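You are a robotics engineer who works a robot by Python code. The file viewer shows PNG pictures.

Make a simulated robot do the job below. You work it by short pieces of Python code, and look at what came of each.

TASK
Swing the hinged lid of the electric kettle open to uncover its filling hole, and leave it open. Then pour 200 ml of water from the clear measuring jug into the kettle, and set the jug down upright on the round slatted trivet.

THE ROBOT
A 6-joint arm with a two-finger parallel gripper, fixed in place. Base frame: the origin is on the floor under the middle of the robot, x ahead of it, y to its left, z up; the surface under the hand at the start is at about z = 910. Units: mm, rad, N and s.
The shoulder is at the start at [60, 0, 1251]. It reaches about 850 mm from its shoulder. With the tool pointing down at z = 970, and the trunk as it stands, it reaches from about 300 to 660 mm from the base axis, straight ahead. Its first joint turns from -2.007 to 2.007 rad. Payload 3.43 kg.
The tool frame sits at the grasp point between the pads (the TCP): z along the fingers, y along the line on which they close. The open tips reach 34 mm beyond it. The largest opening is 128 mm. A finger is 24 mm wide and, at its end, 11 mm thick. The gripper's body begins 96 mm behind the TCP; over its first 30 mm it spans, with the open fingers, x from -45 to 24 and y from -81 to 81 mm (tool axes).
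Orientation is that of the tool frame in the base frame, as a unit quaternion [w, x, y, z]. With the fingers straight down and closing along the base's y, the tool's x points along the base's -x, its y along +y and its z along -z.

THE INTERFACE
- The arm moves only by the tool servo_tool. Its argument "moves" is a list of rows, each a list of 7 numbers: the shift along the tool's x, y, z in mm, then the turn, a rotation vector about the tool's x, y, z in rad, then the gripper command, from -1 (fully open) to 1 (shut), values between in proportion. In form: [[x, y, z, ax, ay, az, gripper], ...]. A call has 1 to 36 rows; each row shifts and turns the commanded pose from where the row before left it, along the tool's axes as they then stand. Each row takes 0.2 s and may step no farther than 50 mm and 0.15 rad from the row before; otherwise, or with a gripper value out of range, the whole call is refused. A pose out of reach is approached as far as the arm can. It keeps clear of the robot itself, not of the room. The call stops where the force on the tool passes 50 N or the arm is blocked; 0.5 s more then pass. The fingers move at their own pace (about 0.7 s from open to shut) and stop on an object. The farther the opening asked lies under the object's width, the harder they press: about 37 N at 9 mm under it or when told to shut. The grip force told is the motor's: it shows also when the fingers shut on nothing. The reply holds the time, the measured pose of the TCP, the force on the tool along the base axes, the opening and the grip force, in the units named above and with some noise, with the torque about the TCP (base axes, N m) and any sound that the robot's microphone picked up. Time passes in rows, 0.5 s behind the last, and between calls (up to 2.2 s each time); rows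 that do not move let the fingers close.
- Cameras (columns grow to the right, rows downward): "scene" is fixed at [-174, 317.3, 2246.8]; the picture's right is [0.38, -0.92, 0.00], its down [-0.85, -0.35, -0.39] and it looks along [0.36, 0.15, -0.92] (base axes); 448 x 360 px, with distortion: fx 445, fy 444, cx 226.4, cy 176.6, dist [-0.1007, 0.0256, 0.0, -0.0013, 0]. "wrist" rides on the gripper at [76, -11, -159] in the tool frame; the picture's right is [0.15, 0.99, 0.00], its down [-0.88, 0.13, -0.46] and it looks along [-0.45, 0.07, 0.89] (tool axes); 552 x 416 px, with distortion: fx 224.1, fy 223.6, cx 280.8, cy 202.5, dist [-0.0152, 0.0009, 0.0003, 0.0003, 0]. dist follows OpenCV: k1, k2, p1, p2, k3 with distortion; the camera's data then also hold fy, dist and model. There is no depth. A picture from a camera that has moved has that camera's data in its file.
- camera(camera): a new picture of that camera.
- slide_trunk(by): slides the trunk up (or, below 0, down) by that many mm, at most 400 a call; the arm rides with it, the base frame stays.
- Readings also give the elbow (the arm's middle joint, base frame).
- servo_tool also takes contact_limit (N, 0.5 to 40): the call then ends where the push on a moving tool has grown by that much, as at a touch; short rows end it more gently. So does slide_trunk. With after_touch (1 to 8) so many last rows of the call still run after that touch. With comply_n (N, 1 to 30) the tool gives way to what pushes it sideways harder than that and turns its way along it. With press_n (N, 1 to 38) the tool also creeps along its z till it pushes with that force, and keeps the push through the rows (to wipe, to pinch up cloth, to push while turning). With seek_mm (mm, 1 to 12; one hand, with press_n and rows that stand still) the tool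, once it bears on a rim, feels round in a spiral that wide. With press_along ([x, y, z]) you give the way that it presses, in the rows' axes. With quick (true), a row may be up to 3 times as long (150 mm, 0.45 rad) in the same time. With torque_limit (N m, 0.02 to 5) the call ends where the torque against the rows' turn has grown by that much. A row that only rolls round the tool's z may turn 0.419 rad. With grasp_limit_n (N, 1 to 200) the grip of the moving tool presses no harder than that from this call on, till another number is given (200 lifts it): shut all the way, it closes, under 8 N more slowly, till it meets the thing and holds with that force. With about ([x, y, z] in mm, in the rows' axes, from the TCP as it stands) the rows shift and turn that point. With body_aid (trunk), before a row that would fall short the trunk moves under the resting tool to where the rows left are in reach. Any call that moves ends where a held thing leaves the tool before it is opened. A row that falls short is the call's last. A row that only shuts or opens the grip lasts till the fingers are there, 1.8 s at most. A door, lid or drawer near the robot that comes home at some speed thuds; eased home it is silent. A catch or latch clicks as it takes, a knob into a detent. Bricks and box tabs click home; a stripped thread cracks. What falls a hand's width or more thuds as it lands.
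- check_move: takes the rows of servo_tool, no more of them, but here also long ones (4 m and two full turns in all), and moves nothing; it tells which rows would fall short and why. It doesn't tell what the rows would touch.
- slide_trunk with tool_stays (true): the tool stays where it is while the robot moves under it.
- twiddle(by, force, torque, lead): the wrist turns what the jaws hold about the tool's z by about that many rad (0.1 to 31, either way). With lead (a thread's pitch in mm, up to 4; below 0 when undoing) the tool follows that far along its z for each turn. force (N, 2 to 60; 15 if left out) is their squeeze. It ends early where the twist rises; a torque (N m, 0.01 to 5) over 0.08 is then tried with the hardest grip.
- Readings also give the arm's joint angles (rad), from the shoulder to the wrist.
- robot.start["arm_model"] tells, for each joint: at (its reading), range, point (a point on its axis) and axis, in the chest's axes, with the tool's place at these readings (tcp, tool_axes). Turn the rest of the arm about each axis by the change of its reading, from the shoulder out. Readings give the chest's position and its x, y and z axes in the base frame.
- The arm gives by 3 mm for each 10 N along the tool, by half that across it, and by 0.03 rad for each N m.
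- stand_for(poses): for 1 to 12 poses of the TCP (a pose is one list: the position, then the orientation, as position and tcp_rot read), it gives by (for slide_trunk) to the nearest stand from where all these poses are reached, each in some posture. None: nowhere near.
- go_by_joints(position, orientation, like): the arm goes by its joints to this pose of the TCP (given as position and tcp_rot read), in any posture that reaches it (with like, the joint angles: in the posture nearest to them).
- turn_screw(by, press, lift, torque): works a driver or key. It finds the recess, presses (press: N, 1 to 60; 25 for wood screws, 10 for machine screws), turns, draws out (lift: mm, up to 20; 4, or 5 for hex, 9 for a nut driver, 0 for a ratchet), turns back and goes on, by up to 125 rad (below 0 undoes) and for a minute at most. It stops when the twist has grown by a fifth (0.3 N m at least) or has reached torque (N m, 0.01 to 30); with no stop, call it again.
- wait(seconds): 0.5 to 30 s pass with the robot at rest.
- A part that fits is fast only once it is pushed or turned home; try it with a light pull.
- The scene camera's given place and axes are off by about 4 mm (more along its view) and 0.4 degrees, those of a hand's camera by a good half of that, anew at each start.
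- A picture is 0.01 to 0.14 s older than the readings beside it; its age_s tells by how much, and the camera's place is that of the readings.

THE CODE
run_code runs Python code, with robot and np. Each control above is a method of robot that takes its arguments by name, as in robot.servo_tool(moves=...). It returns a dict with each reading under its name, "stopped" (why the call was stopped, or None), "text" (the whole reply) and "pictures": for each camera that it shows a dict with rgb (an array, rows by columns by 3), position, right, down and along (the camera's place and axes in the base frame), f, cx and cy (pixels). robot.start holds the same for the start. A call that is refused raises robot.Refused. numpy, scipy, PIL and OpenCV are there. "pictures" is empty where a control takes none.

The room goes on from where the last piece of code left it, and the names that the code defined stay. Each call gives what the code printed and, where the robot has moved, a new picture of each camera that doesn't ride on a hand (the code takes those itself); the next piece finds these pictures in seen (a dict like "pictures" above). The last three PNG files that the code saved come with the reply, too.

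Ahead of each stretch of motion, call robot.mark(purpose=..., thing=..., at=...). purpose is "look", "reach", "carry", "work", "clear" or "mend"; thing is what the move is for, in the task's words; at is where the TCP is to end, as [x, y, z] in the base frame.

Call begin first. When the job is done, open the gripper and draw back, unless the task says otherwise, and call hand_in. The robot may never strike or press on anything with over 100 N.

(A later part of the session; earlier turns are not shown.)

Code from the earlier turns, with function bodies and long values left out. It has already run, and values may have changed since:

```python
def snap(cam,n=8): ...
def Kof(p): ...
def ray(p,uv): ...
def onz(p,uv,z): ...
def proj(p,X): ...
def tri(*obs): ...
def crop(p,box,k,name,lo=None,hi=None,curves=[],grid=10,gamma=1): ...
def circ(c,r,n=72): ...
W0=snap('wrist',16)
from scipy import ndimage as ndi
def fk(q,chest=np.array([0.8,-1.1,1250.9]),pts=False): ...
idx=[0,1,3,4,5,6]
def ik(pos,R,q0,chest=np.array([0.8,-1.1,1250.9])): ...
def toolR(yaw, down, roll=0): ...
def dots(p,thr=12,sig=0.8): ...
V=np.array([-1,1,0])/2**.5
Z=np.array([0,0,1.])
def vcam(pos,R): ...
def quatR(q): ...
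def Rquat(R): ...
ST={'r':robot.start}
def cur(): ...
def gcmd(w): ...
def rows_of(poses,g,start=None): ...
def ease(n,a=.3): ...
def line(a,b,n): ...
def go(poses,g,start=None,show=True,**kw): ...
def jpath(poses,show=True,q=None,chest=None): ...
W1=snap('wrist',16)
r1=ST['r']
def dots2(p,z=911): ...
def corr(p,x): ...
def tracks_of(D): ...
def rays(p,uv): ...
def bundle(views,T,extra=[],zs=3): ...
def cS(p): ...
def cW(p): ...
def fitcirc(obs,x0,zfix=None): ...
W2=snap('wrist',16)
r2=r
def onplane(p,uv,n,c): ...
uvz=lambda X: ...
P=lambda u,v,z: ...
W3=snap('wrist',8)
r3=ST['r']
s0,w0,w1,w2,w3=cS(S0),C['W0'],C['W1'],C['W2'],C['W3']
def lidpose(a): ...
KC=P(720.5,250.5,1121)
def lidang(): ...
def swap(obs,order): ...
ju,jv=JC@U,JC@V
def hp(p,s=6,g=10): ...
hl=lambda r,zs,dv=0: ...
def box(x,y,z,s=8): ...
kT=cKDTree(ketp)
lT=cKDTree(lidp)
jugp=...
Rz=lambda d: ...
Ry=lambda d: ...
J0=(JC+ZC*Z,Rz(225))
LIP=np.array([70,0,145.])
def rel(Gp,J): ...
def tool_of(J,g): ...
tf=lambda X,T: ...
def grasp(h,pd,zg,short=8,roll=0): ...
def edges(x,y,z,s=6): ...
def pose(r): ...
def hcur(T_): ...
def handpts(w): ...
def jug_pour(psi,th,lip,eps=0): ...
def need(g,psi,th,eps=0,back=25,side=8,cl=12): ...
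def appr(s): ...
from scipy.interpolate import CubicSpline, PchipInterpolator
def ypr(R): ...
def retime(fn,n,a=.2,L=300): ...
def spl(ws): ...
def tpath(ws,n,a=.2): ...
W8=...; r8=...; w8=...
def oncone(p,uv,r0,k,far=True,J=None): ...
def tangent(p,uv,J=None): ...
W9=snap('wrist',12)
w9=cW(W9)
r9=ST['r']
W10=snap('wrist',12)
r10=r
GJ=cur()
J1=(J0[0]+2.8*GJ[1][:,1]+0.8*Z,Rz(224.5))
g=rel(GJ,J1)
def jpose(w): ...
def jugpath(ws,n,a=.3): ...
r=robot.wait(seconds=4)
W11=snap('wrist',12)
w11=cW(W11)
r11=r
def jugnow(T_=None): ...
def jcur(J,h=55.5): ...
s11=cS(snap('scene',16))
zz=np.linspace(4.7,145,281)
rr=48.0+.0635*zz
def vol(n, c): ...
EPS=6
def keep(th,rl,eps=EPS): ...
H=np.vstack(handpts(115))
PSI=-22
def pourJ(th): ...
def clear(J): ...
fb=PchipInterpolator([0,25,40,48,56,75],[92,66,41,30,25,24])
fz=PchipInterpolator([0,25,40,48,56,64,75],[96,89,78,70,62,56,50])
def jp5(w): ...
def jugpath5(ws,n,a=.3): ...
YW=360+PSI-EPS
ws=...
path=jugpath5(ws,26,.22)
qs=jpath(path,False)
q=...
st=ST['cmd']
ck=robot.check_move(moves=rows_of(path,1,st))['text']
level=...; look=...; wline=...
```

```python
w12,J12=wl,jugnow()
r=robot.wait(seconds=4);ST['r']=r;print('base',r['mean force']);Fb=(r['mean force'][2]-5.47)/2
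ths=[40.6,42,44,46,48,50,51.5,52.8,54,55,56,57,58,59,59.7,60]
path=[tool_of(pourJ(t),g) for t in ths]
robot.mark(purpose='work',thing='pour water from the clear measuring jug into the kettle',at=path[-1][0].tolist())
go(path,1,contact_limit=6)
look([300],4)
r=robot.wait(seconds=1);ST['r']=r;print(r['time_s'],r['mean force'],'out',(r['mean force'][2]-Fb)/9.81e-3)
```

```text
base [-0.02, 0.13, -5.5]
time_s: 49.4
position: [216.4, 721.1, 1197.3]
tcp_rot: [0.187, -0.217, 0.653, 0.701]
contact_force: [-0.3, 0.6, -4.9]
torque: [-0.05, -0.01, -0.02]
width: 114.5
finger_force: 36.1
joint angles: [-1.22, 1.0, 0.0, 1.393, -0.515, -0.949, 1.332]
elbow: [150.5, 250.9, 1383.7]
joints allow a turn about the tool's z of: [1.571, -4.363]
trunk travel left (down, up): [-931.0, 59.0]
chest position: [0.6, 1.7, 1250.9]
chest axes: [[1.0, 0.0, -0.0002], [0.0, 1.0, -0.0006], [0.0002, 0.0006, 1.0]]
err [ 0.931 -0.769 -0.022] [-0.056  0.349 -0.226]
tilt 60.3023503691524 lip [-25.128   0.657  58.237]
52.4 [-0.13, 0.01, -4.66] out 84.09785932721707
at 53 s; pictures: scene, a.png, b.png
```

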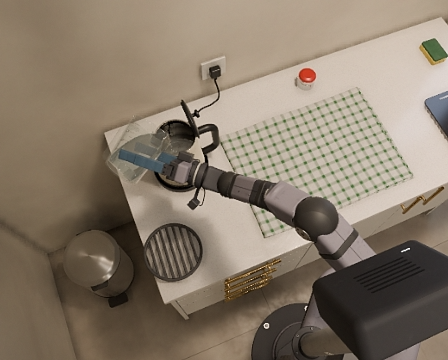

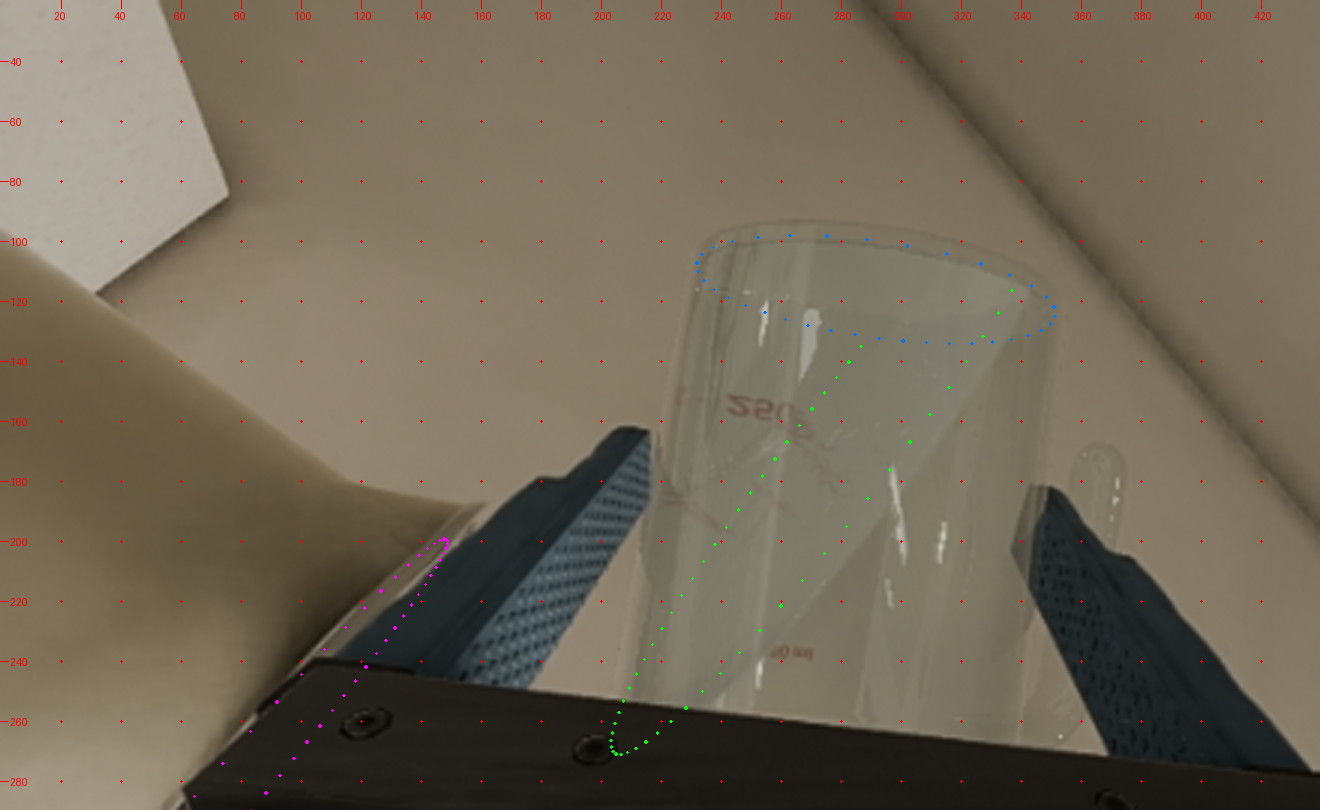

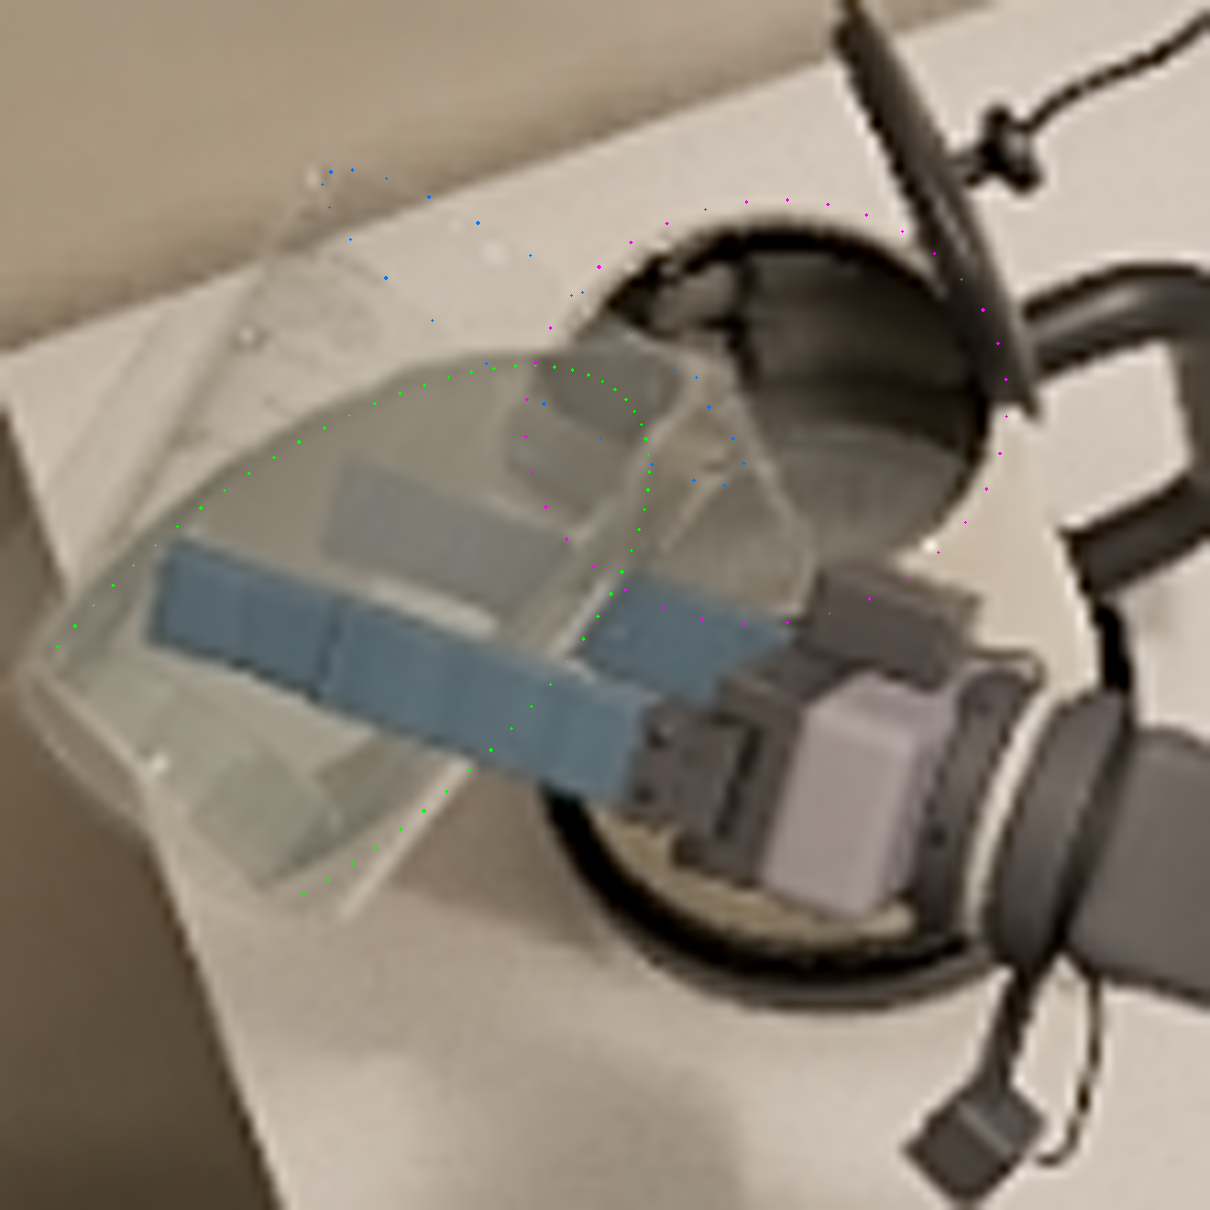

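```python
w13=wl;T13=cur()
W14=snap('wrist',1);S14=snap('scene',1)
r=robot.wait(seconds=2);ST['r']=r;print(r['time_s'],r['mean force'],'out',(r['mean force'][2]-Fb)/9.81e-3,[k for k in r if 'sound' in k])
W15=snap('wrist',1)
def feat(p): a=p['rgb'].astype(float);return np.log(a[...,1]+1)*2-np.log(a[...,0]+1)
CAM_R=np.mean([pose(r_)[1].T@np.stack([w['right'],w['down'],w['along']],1) for r_,w in [(robot.start,W0),(r1,W1),(r2,W2),(r3,W3),(r8,W8),(r9,W9),(r10,W10),(r11,W11)]],0)
def onhand(img,T_): c=cW(vcam(*T_));c['rgb']=img['rgb'];return c
def estV(img,T_,Vs=np.arange(140,460,3.),show=False):
    c=onhand(img,T_);J=jugnow(T_);n=J[1][2];F=ndi.gaussian_filter(feat(img),.7);out=[]
    zs=np.linspace(15,105,120);r_=48+.0635*zs;s=np.hypot(n[0],n[1]);a0=np.arctan2(n[1],n[0]);M=[]
    for v in Vs:
        x=(level(J,v)-n[2]*zs)/s/r_;t=a0-np.arccos(np.clip(x,-1,1))
        uv=proj(c,tf(np.stack([r_*np.cos(t),r_*np.sin(t),zs],1),J));m=ndi.map_coordinates(F,uv.T[::-1],order=1);m[np.abs(x)>.85]=np.nan;M.append(m)
    d=-np.nanmedian(np.gradient(np.array(M),axis=0),1);d=np.nan_to_num(d);i=int(np.argmax(d));sl_=slice(max(0,i-4),i+5);w=np.maximum(d[sl_],0)**2
    return round(float((Vs[sl_]*w).sum()/w.sum()),1),round(float(d[i]),4)
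T12=tool_of(J12,g)
print('40deg',estV(w12,T12),'t50',estV(w13,T13),'t53',estV(W14,T13),'t55',estV(W15,cur()))
print(np.degrees(np.arccos(jugnow()[1][2,2])))
J=jugnow();v=estV(W15,cur())[0]
crop(onhand(W15,cur()),(190,80,390,270),6,'a.png',lo=60,hi=170,curves=[wline(J,v),tf(circ([0,0,4.7],48.3,36),J)])
crop(onhand(w12,T12),(190,80,390,270),6,'b.png',lo=60,hi=170,curves=[wline(J12,405),tf(circ([0,0,4.7],48.3,36),J12)])
crop(S14,(95,95,245,245),8,'c.png',gamma=.8,grid=0)
```

```text
57.1 [-0.07, 0.0, -4.5] out 100.40774719673797 []
code35:16: RuntimeWarning: invalid value encountered in scalar divide
  return round(float((Vs[sl_]*w).sum()/w.sum()),1),round(float(d[i]),4)
40deg (nan, -0.0002) t50 (243.7, 0.0002) t53 (196.7, 0.0004) t55 (388.8, 0.0005)
60.3023503691524
at 57 s; pictures: scene, a.png, b.png, c.png
```

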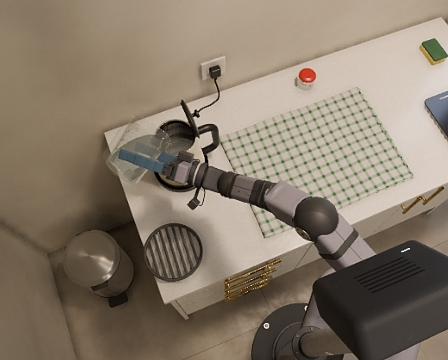

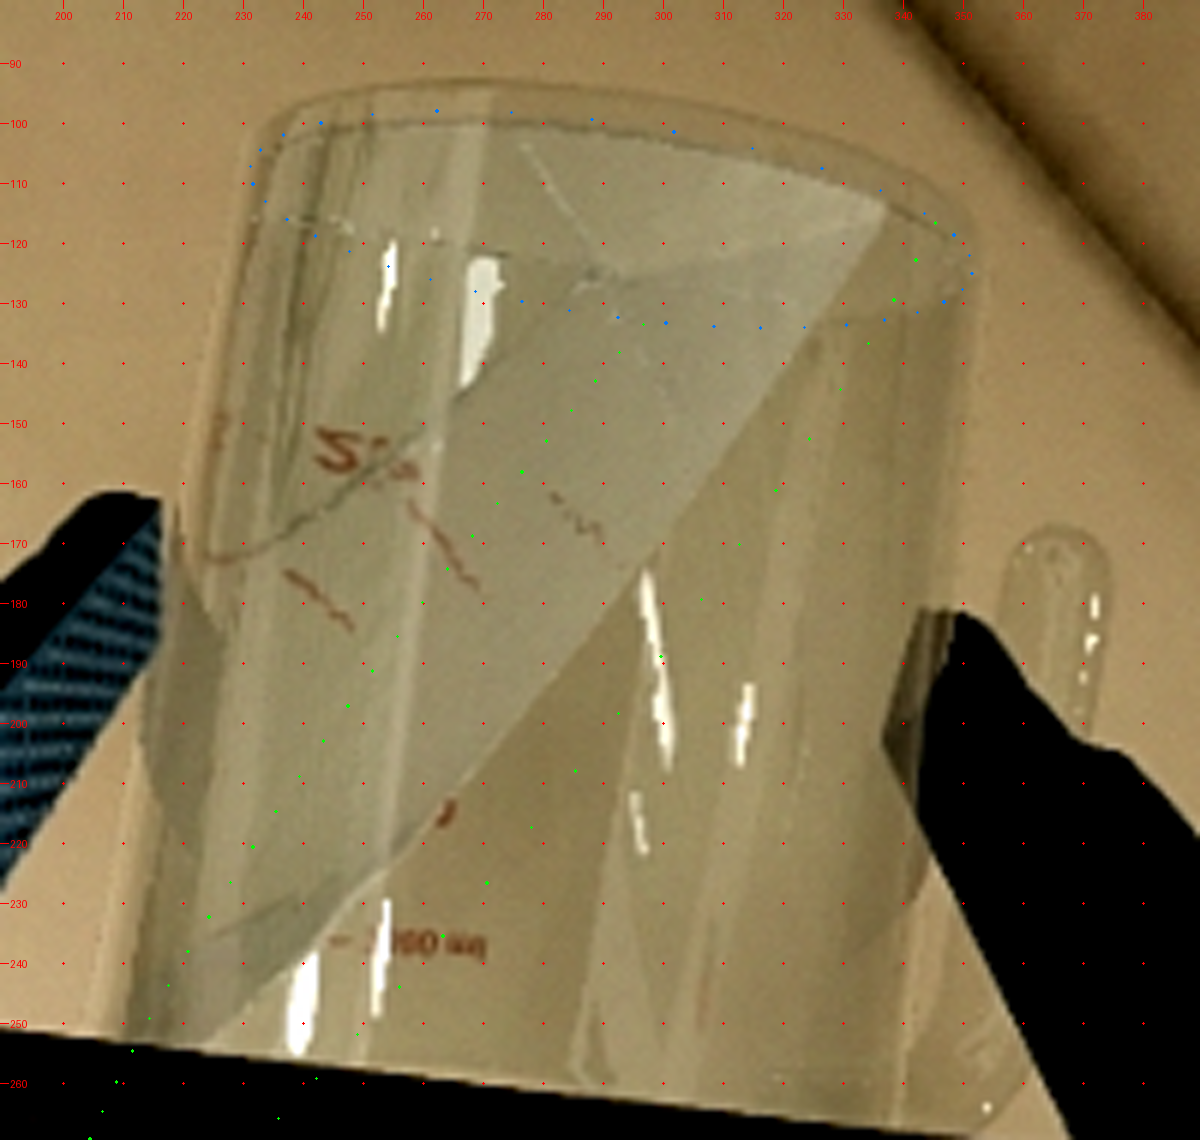

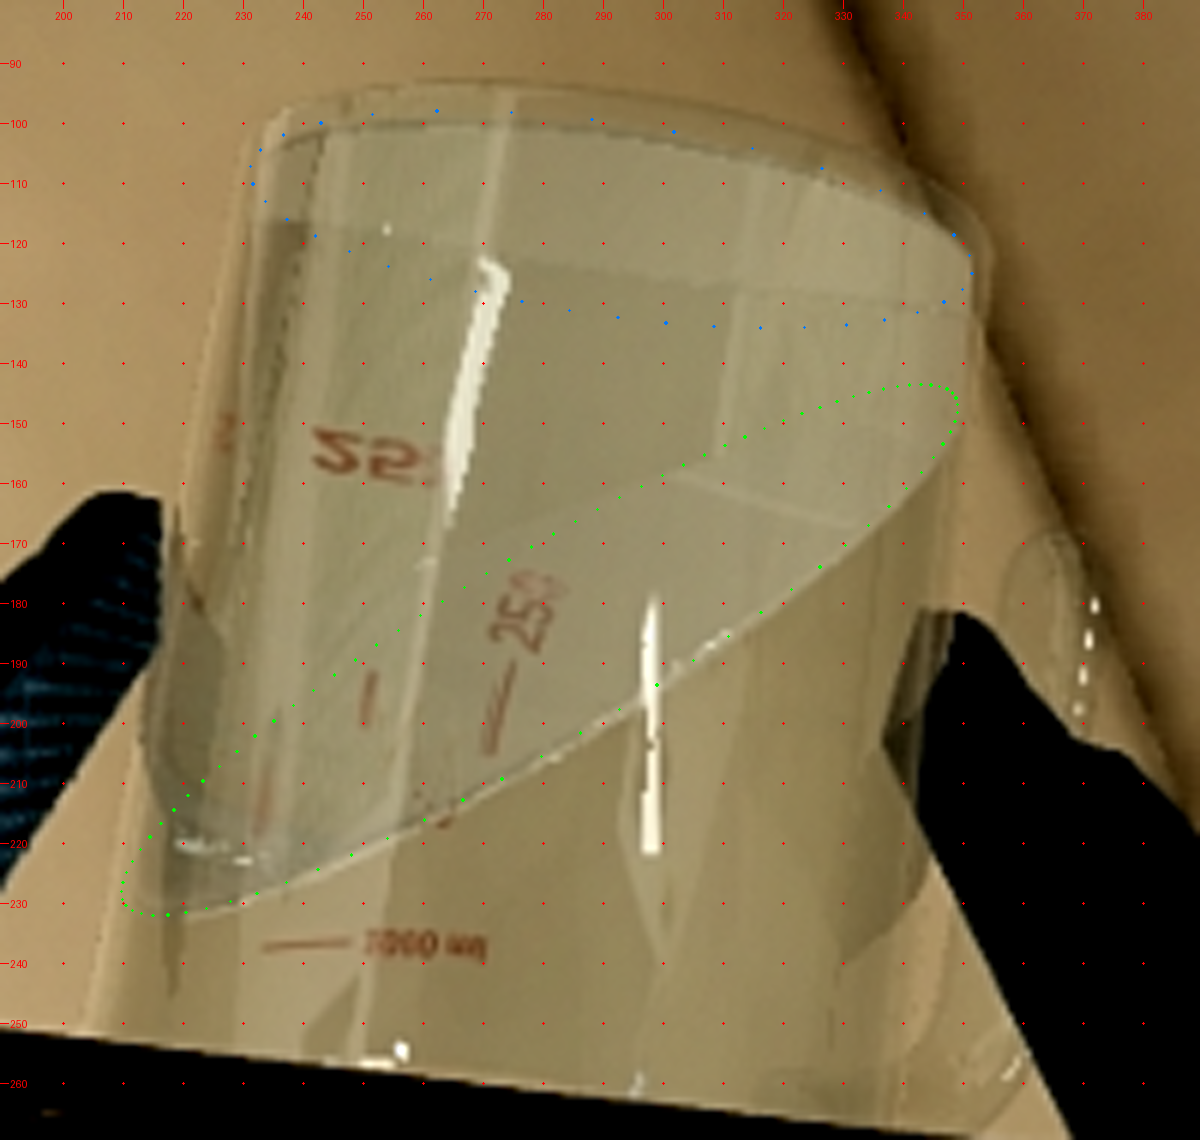

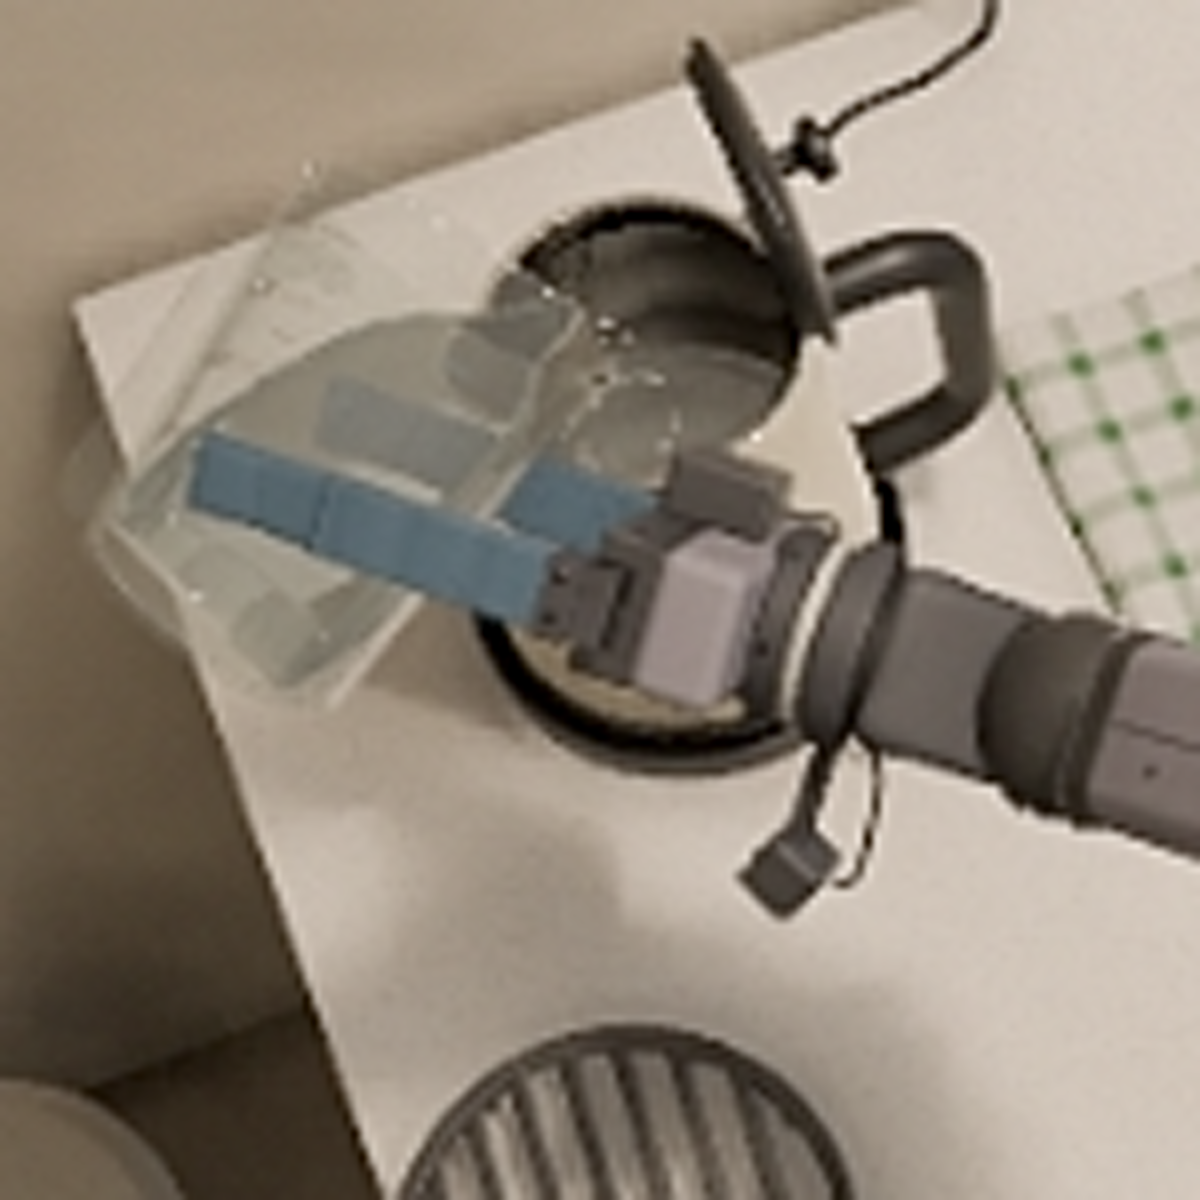

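```python
def feat(p): a=p['rgb'].astype(float);return np.log(a[...,2]+1)+np.log(a[...,1]+1)-1.5*np.log(a[...,0]+1)
def estV(img,T_,Vs=np.arange(140,460,3.)):
    c=onhand(img,T_);J=jugnow(T_);n=J[1][2];F=ndi.gaussian_filter(feat(img),.7)
    zs=np.linspace(12,100,120);r_=48+.0635*zs;s=np.hypot(n[0],n[1]);a0=np.arctan2(n[1],n[0]);M=[]
    for v in Vs:
        x=(level(J,v)-n[2]*zs)/s/r_;t=a0+np.arccos(np.clip(x,-1,1))
        uv=proj(c,tf(np.stack([r_*np.cos(t),r_*np.sin(t),zs],1),J));m=ndi.map_coordinates(F,uv.T[::-1],order=1);m[(x>.6)|(x<-.88)]=np.nan;M.append(m)
    d=np.nan_to_num(-np.nanmedian(np.gradient(np.array(M),axis=0),1));i=int(np.argmax(d));sl_=slice(max(0,i-4),i+5);w=np.maximum(d[sl_],0)**2
    return round(float((Vs[sl_]*w).sum()/w.sum()),1),round(float(d[i]),4)
import time
t0=time.time()
print('40deg',estV(w12,T12),'t50',estV(w13,T13),'t53',estV(W14,T13),'t57',estV(W15,cur()),time.time()-t0)
for th in [60.3,63,64,65,66,67]: print(th,[round(keep(th,rl)) for rl in (62,63,64,65,66,67)])
J=jugnow();v=estV(W15,cur())[0]
crop(onhand(W15,cur()),(190,80,390,270),6,'a.png',lo=60,hi=170,curves=[wline(J,v),tf(circ([0,0,4.7],48.3,36),J)])
```

```text
40deg (416.0, 0.0192) t50 (363.1, 0.0103) t53 (307.4, 0.0128) t57 (292.8, 0.0141) 0.43251776695251465
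60.3 [323, 312, 301, 291, 280, 270]
63 [268, 257, 247, 236, 226, 217]
64 [248, 238, 227, 217, 208, 198]
65 [229, 219, 209, 199, 190, 180]
66 [211, 201, 191, 181, 172, 163]
67 [193, 183, 173, 164, 155, 147]
at 57 s; pictures: a.png
```

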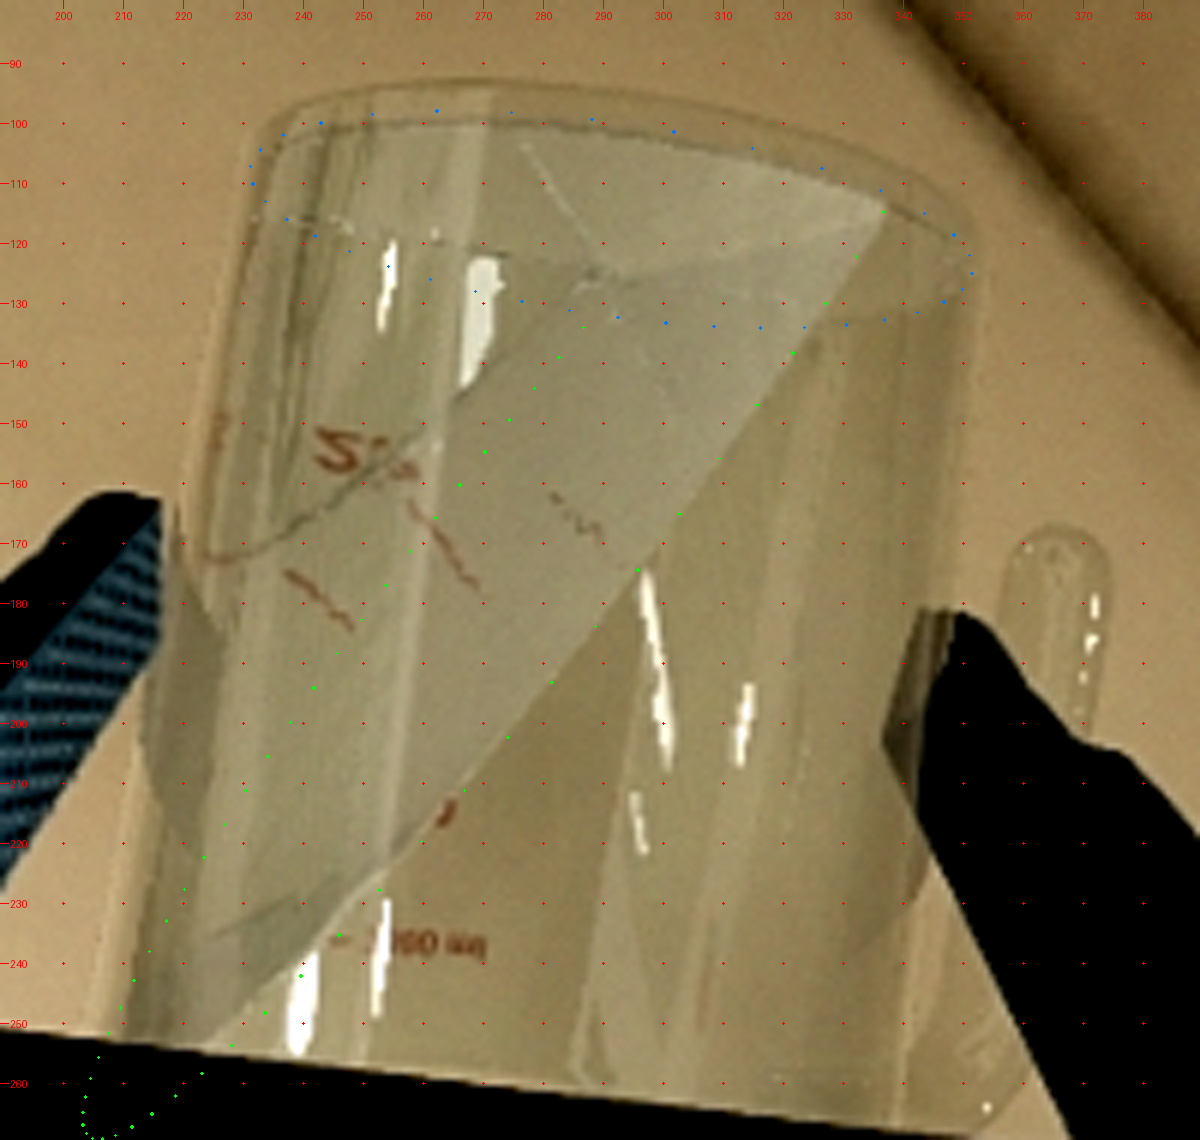

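```python
g=(g[0]-np.array([0,0,1.1]),g[1])
print('40deg',estV(w12,T12),'t50',estV(w13,T13),'t53',estV(W14,T13),'t57',estV(W15,T13))
r=robot.wait(seconds=4);ST['r']=r;print(r['time_s'],r['mean force'],'out',(r['mean force'][2]-Fb)/9.81e-3)
W16=snap('wrist',1);print(estV(W16,cur()),np.degrees(np.arccos(jugnow()[1][2,2])))
```

```text
40deg (406.9, 0.0189) t50 (356.2, 0.0104) t53 (300.2, 0.0129) t57 (286.4, 0.0145)
63.6 [-0.05, 0.02, -4.3] out 120.79510703363911
(282.3, 0.0136) 60.3023503691524
at 64 s; pictures: scene
```

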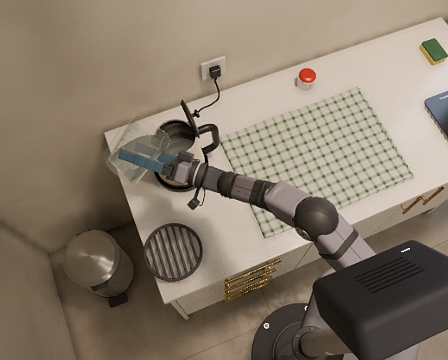

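```python
TH=64.4
pp=lambda t:tool_of(pourJ(t),g)
robot.mark(purpose='work',thing='pour water from the clear measuring jug into the kettle',at=pp(TH)[0].tolist())
go([pp(t) for t in [60.6,61.6,62.7,63.8,TH]],1,start=pp(60),show=False)
print(ST['r']['time_s'],ST['r']['stopped'],ST['r']['contact_force'],np.degrees(np.arccos(jugnow()[1][2,2])))
log=[];v=260
for i in range(30):
    im=robot.camera(camera='wrist')['pictures']['wrist']
    v,cf=estV(im,cur(),np.arange(160,290,3.));log.append((v,cf))
    if v<=209.5: break
    if v>222 or i>10:
        r=robot.wait(seconds=.5);log.append(('t',r['time_s'],r['mean force'][2]))
imlast=im;Tlast=cur()
def pb(t):
    return tool_of(jug_pour(PSI,t,KC-float(fb(t))*Rz(PSI)[:,0]-8*Rz(PSI)[:,1]+Z*float(fz(t)),EPS),g)
robot.mark(purpose='work',thing='pour water from the clear measuring jug into the kettle',at=pp(45)[0].tolist())
go([pp(t) for t in [62.5,59.5,56,52,48.5,46,45]],1,start=pp(TH))
print(log)
r=robot.wait(seconds=5);ST['r']=r;print(r['time_s'],r['mean force'],'out',(r['mean force'][2]-Fb)/9.81e-3)
look([206]);print(estV(wl,cur()))
```

```text
65.1 None [-0.1, 0.3, -4.8] 64.6179162189758
time_s: 72.7
position: [207.1, 726.5, 1185.8]
tcp_rot: [0.252, -0.31, 0.66, 0.637]
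contact_force: [0.5, 0.6, -3.9]
torque: [-0.03, -0.01, 0.0]
width: 114.0
finger_force: 35.2
joint angles: [-1.241, 0.96, 0.0, 1.403, -0.557, -0.806, 1.136]
elbow: [145.9, 249.8, 1391.3]
joints allow a turn about the tool's z of: [1.745, -4.014]
trunk travel left (down, up): [-931.0, 59.0]
chest position: [0.6, 1.5, 1250.9]
chest axes: [[1.0, 0.0, -0.0001], [0.0, 1.0, -0.0005], [0.0001, 0.0005, 1.0]]
err [1.681 0.57  0.629] [-0.141  0.431 -0.095]
[(269.8, 0.0132), ('t', 65.8, -4.24), (249.6, 0.0151), ('t', 66.6, -4.03), (234.4, 0.0153), ('t', 67.3, -4.12), (225.5, 0.0164), ('t', 68.1, -3.71), (219.3, 0.0153), (220.2, 0.016), (220.0, 0.0158), (217.8, 0.0159), (217.6, 0.0165), (218.9, 0.0155), (215.6, 0.0152), (215.6, 0.0161), ('t', 69.8, -3.78), (211.2, 0.0154), ('t', 70.5, -3.68), (208.8, 0.0148)]
77.8 [0.0, -0.08, -3.55] out 197.24770642201833
tilt 45.3478396300422 lip [-32.311   5.545  73.113]
(216.1, 0.0221)
at 78 s; pictures: scene, a.png, b.png
```

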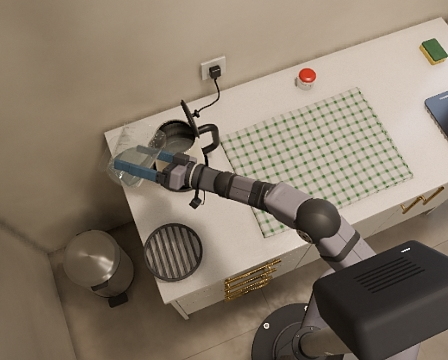

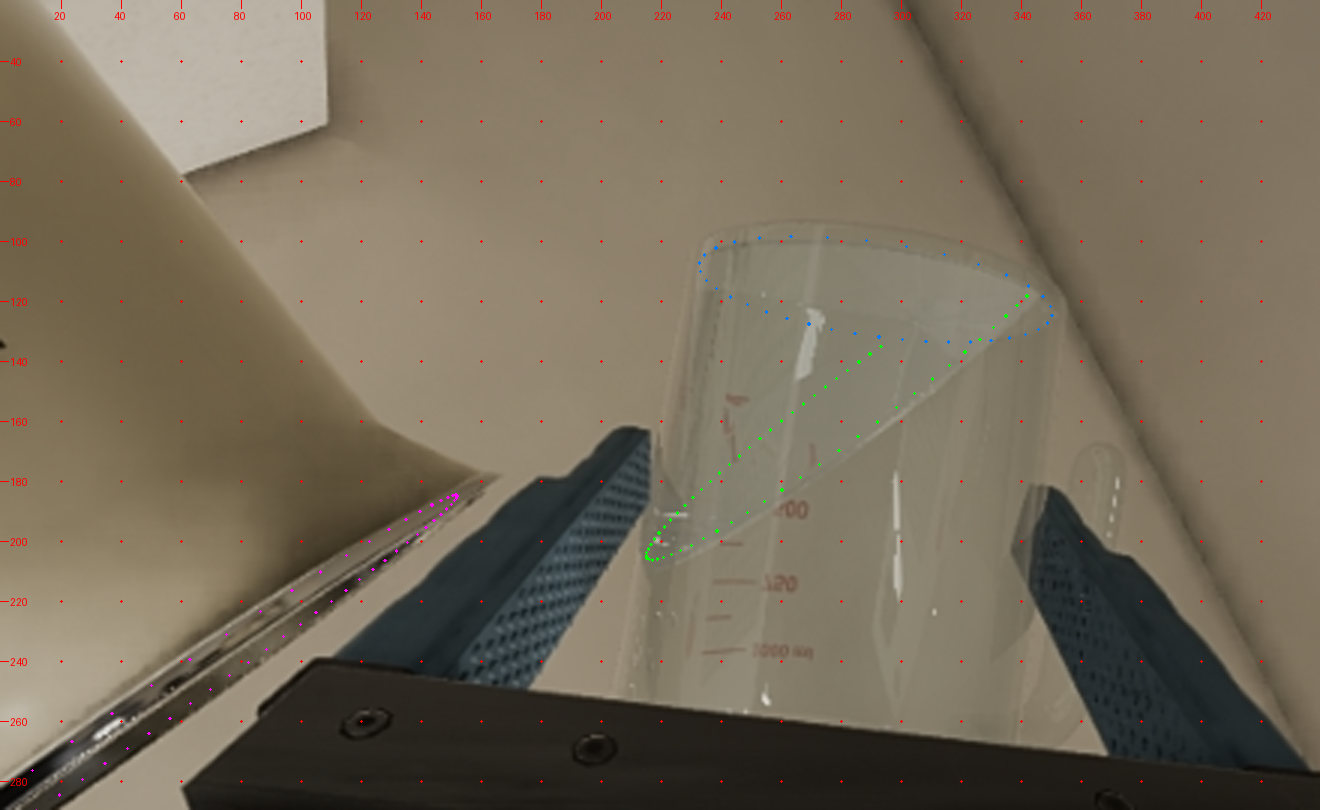

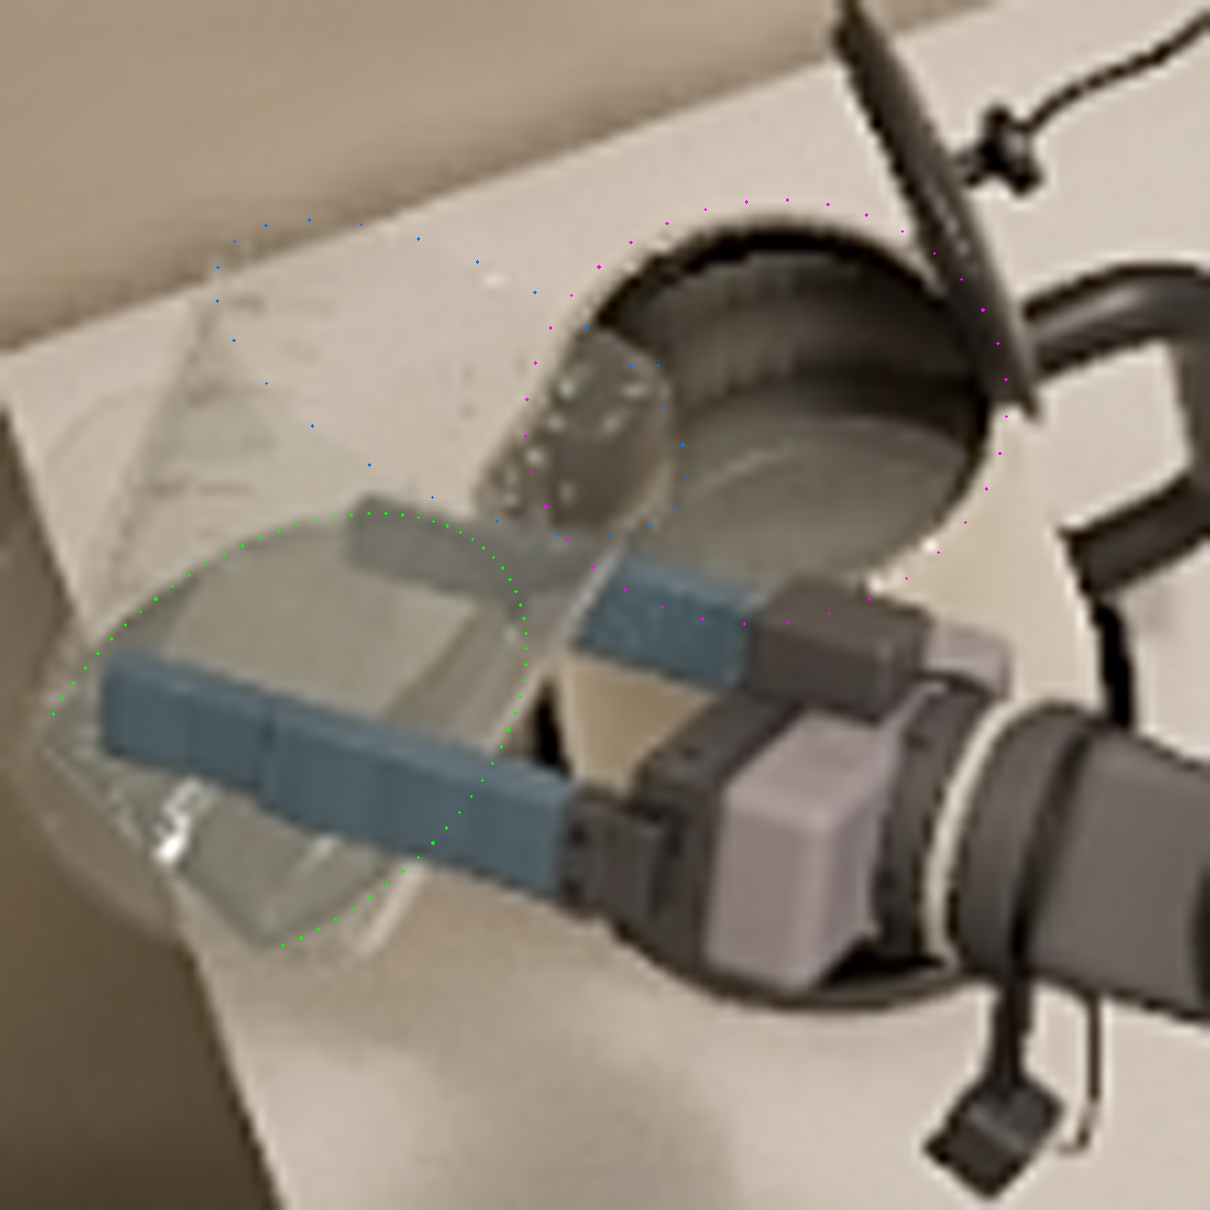

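```python
w17,T17=wl,cur()
tv2=[(w8,[(450,109.5),(400,106.3),(350,89.5),(500,107),(550,100)]),(w1,[(367,181.8),(410,164),(340,171.5),(426.5,133)]),(w0,[(450.2,51),(404,103.2),(430,91.3),(440,26)]),(s0,[(173,222.5),(202.2,250),(150,233),(190,227),(171,281.3)])]
x=fitcirc(tv2,[61,590,922,91]);print(x)
TC=np.array([61.3,590,0])
crop(w8,(300,0,552,130),6,'a.png',gamma=.7,curves=[circ(x[0][:3],x[0][3],120),circ(TC+925*Z,86,120),circ(TC+920*Z,86,120)])
crop(w9,(280,0,552,130),6,'b.png',gamma=.7,curves=[circ(x[0][:3],x[0][3],120),circ(TC+925*Z,86,120),circ(TC+920*Z,86,120)])
ws=[[*pourJ(45)[0],YW,45],[*pourJ(28)[0]-[6,6,0],YW+.5,28],[112,700,1068,YW+7,6],[72,615,1000,YW+19,0],[*TC[:2],945,YW+23,0]]
path=jugpath5(ws,22,.25);qs=jpath(path,False)
for T_,q in zip(path,qs): print(T_[0].round(),clear(jugnow(T_)),q[idx].round(2),fk(q,pts=True)[2][5].round())
print(robot.check_move(moves=rows_of(path,1))['text'])
```

```text
(array([ 61.548, 588.276, 928.464,  89.135]), np.float64(0.77))
[ 205.  726. 1185.] [15, 51, 42, 73] [-1.24  0.96  1.4  -0.55 -0.81  1.12] [ 221.  473. 1201.]
[ 204.  726. 1184.] [16, 51, 43, 74] [-1.25  0.96  1.4  -0.55 -0.8   1.11] [ 220.  474. 1202.]
[ 201.  727. 1183.] [18, 53, 44, 77] [-1.26  0.95  1.41 -0.55 -0.77  1.07] [ 216.  475. 1205.]
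[ 195.  728. 1180.] [21, 57, 46, 83] [-1.27  0.94  1.42 -0.54 -0.73  1.  ] [ 209.  476. 1210.]
[ 187.  728. 1175.] [25, 64, 51, 91] [-1.29  0.92  1.43 -0.53 -0.68  0.91] [ 198.  478. 1215.]
[ 177.  728. 1169.] [32, 74, 56, 101] [-1.32  0.91  1.44 -0.5  -0.63  0.8 ] [ 186.  479. 1218.]
[ 165.  724. 1163.] [39, 84, 64, 111] [-1.34  0.89  1.47 -0.46 -0.6   0.69] [ 173.  477. 1221.]
[ 154.  717. 1158.] [47, 94, 73, 120] [-1.36  0.86  1.51 -0.44 -0.58  0.59] [ 162.  472. 1223.]
[ 142.  708. 1152.] [56, 105, 81, 129] [-1.38  0.84  1.56 -0.41 -0.57  0.49] [ 151.  465. 1223.]
[ 131.  697. 1144.] [65, 116, 89, 139] [-1.4   0.82  1.62 -0.39 -0.58  0.41] [ 142.  456. 1221.]
[ 120.  684. 1134.] [75, 127, 97, 147] [-1.41  0.8   1.68 -0.38 -0.61  0.34] [ 135.  444. 1214.]
[ 111.  670. 1123.] [83, 137, 106, 154] [-1.41  0.79  1.74 -0.39 -0.65  0.3 ] [ 132.  431. 1206.]
[ 102.  655. 1113.] [93, 147, 115, 161] [-1.41  0.79  1.8  -0.41 -0.7   0.27] [ 130.  417. 1197.]
[  94.  639. 1102.] [102, 157, 125, 169] [-1.4   0.78  1.86 -0.44 -0.76  0.24] [ 129.  403. 1188.]
[  86.  624. 1090.] [112, 168, 133, 177] [-1.4   0.79  1.91 -0.47 -0.81  0.22] [ 129.  390. 1177.]
[  80.  610. 1076.] [120, 179, 141, 186] [-1.39  0.81  1.95 -0.5  -0.87  0.19] [ 131.  377. 1163.]
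[  75.  598. 1058.] [127, 190, 147, 194] [-1.38  0.85  1.97 -0.53 -0.93  0.17] [ 133.  367. 1146.]
[  71.  589. 1041.] [131, 200, 152, 203] [-1.37  0.89  1.98 -0.55 -0.98  0.15] [ 135.  360. 1128.]
[  69.  584. 1027.] [134, 209, 154, 210] [-1.36  0.93  1.97 -0.56 -1.01  0.13] [ 136.  356. 1114.]
[  68.  581. 1018.] [135, 214, 155, 214] [-1.36  0.96  1.97 -0.56 -1.03  0.12] [ 137.  353. 1105.]
[  67.  580. 1014.] [136, 216, 156, 216] [-1.36  0.97  1.96 -0.57 -1.03  0.12] [ 138.  353. 1102.]
[  67.  580. 1014.] [136, 216, 156, 216] [-1.36  0.97  1.96 -0.57 -1.04  0.12] [ 138.  352. 1101.]
every row is in reach
at 78 s; pictures: scene, a.png, b.png
```

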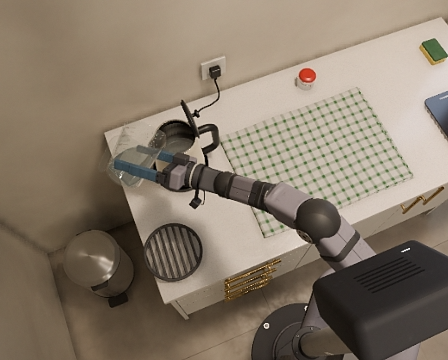

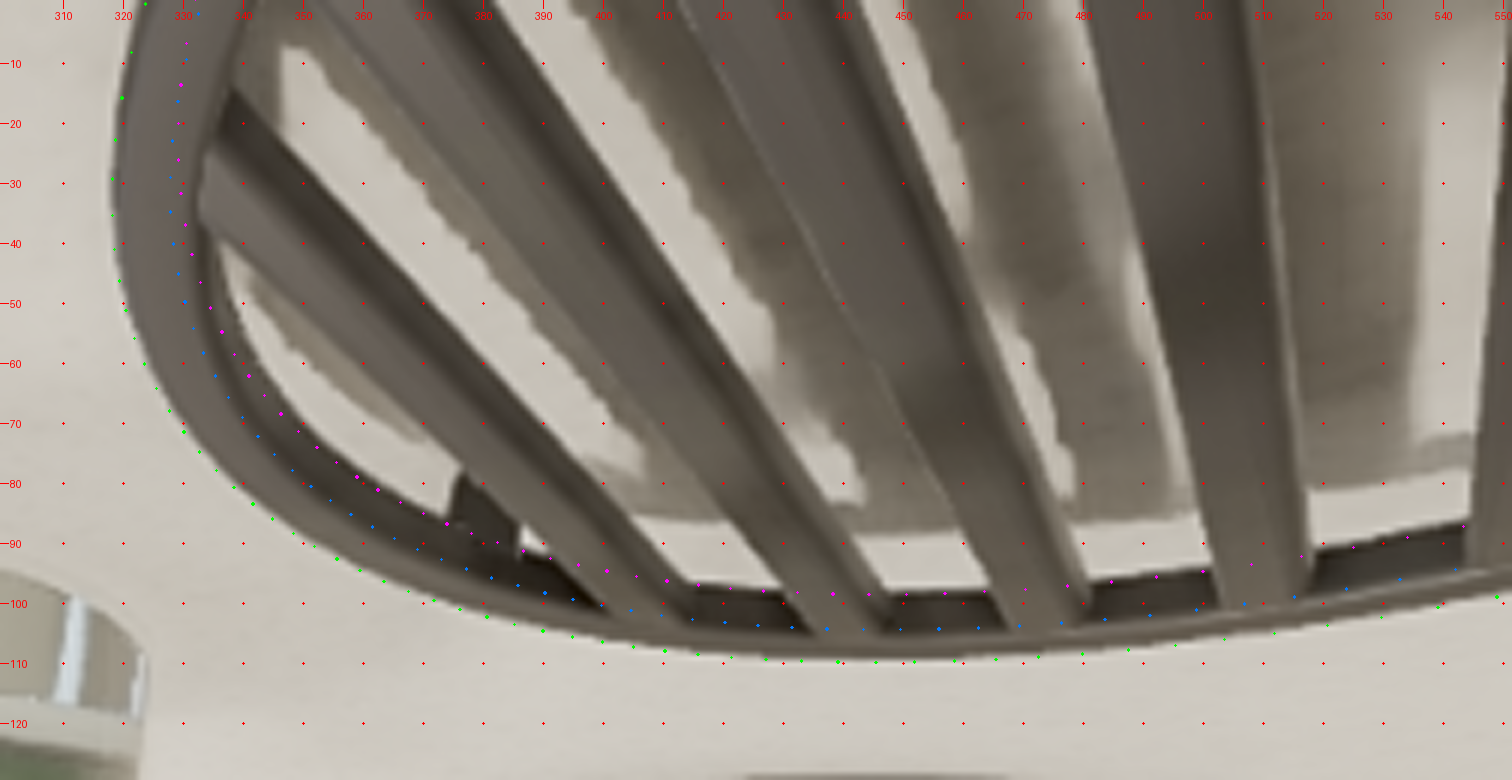

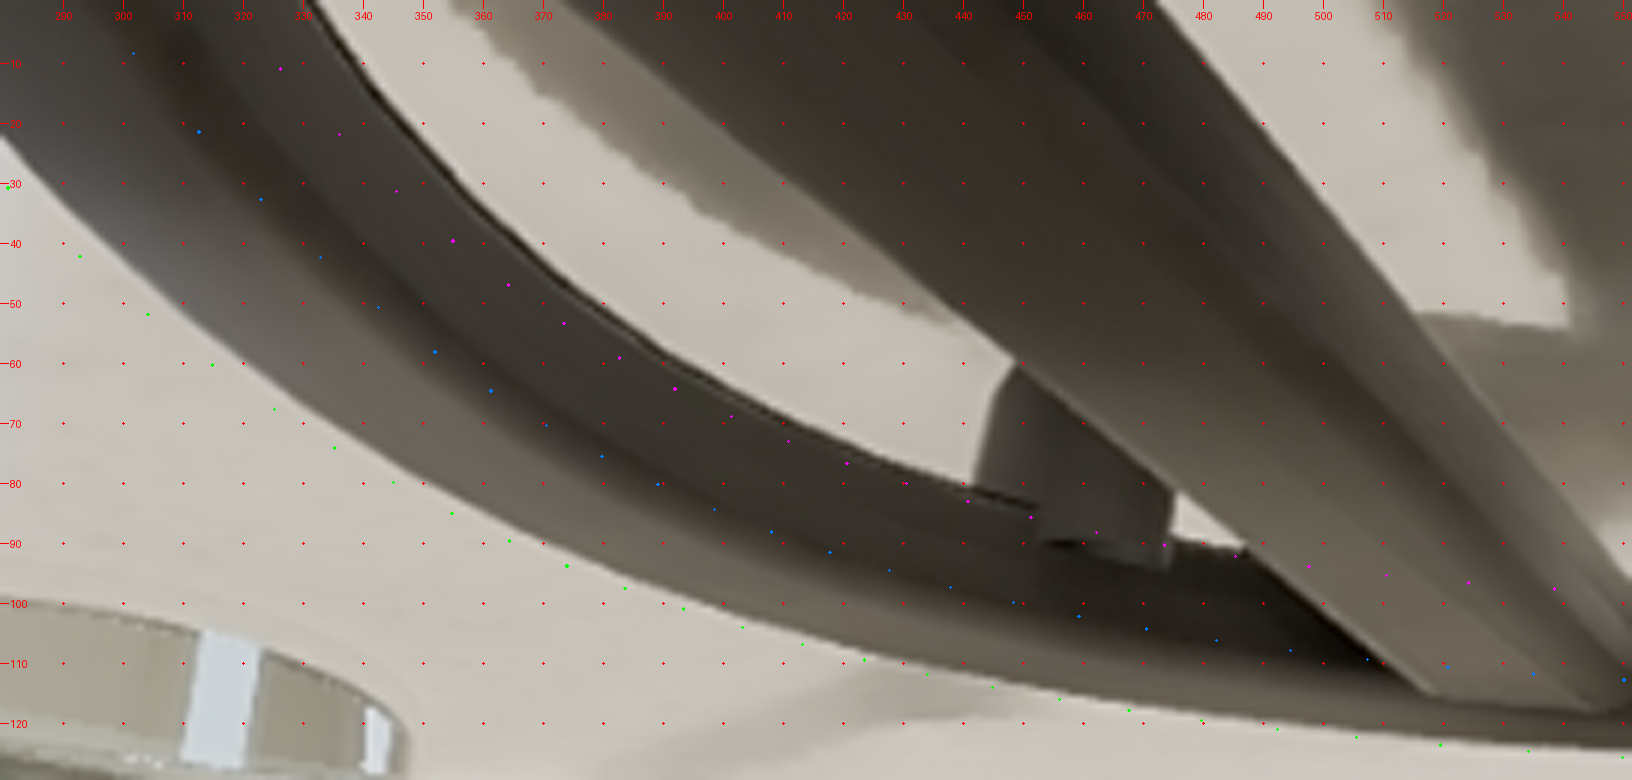

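```python
TC=np.array([61.5,588.5,0]);ws[-1]=[*TC[:2],940,YW+23,0]
path=jugpath5(ws,22,.25)
robot.mark(purpose='carry',thing='clear measuring jug',at=(path[-1][0]-12*Z).tolist())
go(path,1)
W18=snap('wrist',8);J=jugnow();print(J[0],np.degrees(np.arccos(J[1][2,2])))
w18=onhand(W18,cur());J18=J
crop(w18,(150,40,430,280),5,'a.png',curves=[wline(J,207),circ(TC+928*Z,90)])
crop(cS(snap('scene',6)),(100,90,290,310),6,'b.png',grid=0)
```

```text
time_s: 82.3
position: [67.8, 577.5, 1008.0]
tcp_rot: [-0.34, 0.659, -0.487, -0.461]
contact_force: [0.8, -0.5, -3.9]
torque: [-0.05, -0.09, 0.02]
width: 114.0
finger_force: 35.4
joint angles: [-1.356, 0.986, 0.0, 1.962, -0.56, -1.052, 0.11]
elbow: [116.5, 262.0, 1386.8]
joints allow a turn about the tool's z of: [2.793, -2.967]
trunk travel left (down, up): [-931.0, 59.0]
chest position: [0.4, 1.4, 1250.9]
chest axes: [[1.0, 0.0, 0.0], [0.0, 1.0, -0.0003], [0.0, 0.0003, 1.0]]
err [ 0.175 -0.708 -0.701] [ 0.251  0.158 -0.18 ]
[ 61.519 588.112 939.362] 0.29632768931969594
at 82 s; pictures: scene, a.png, b.png
```

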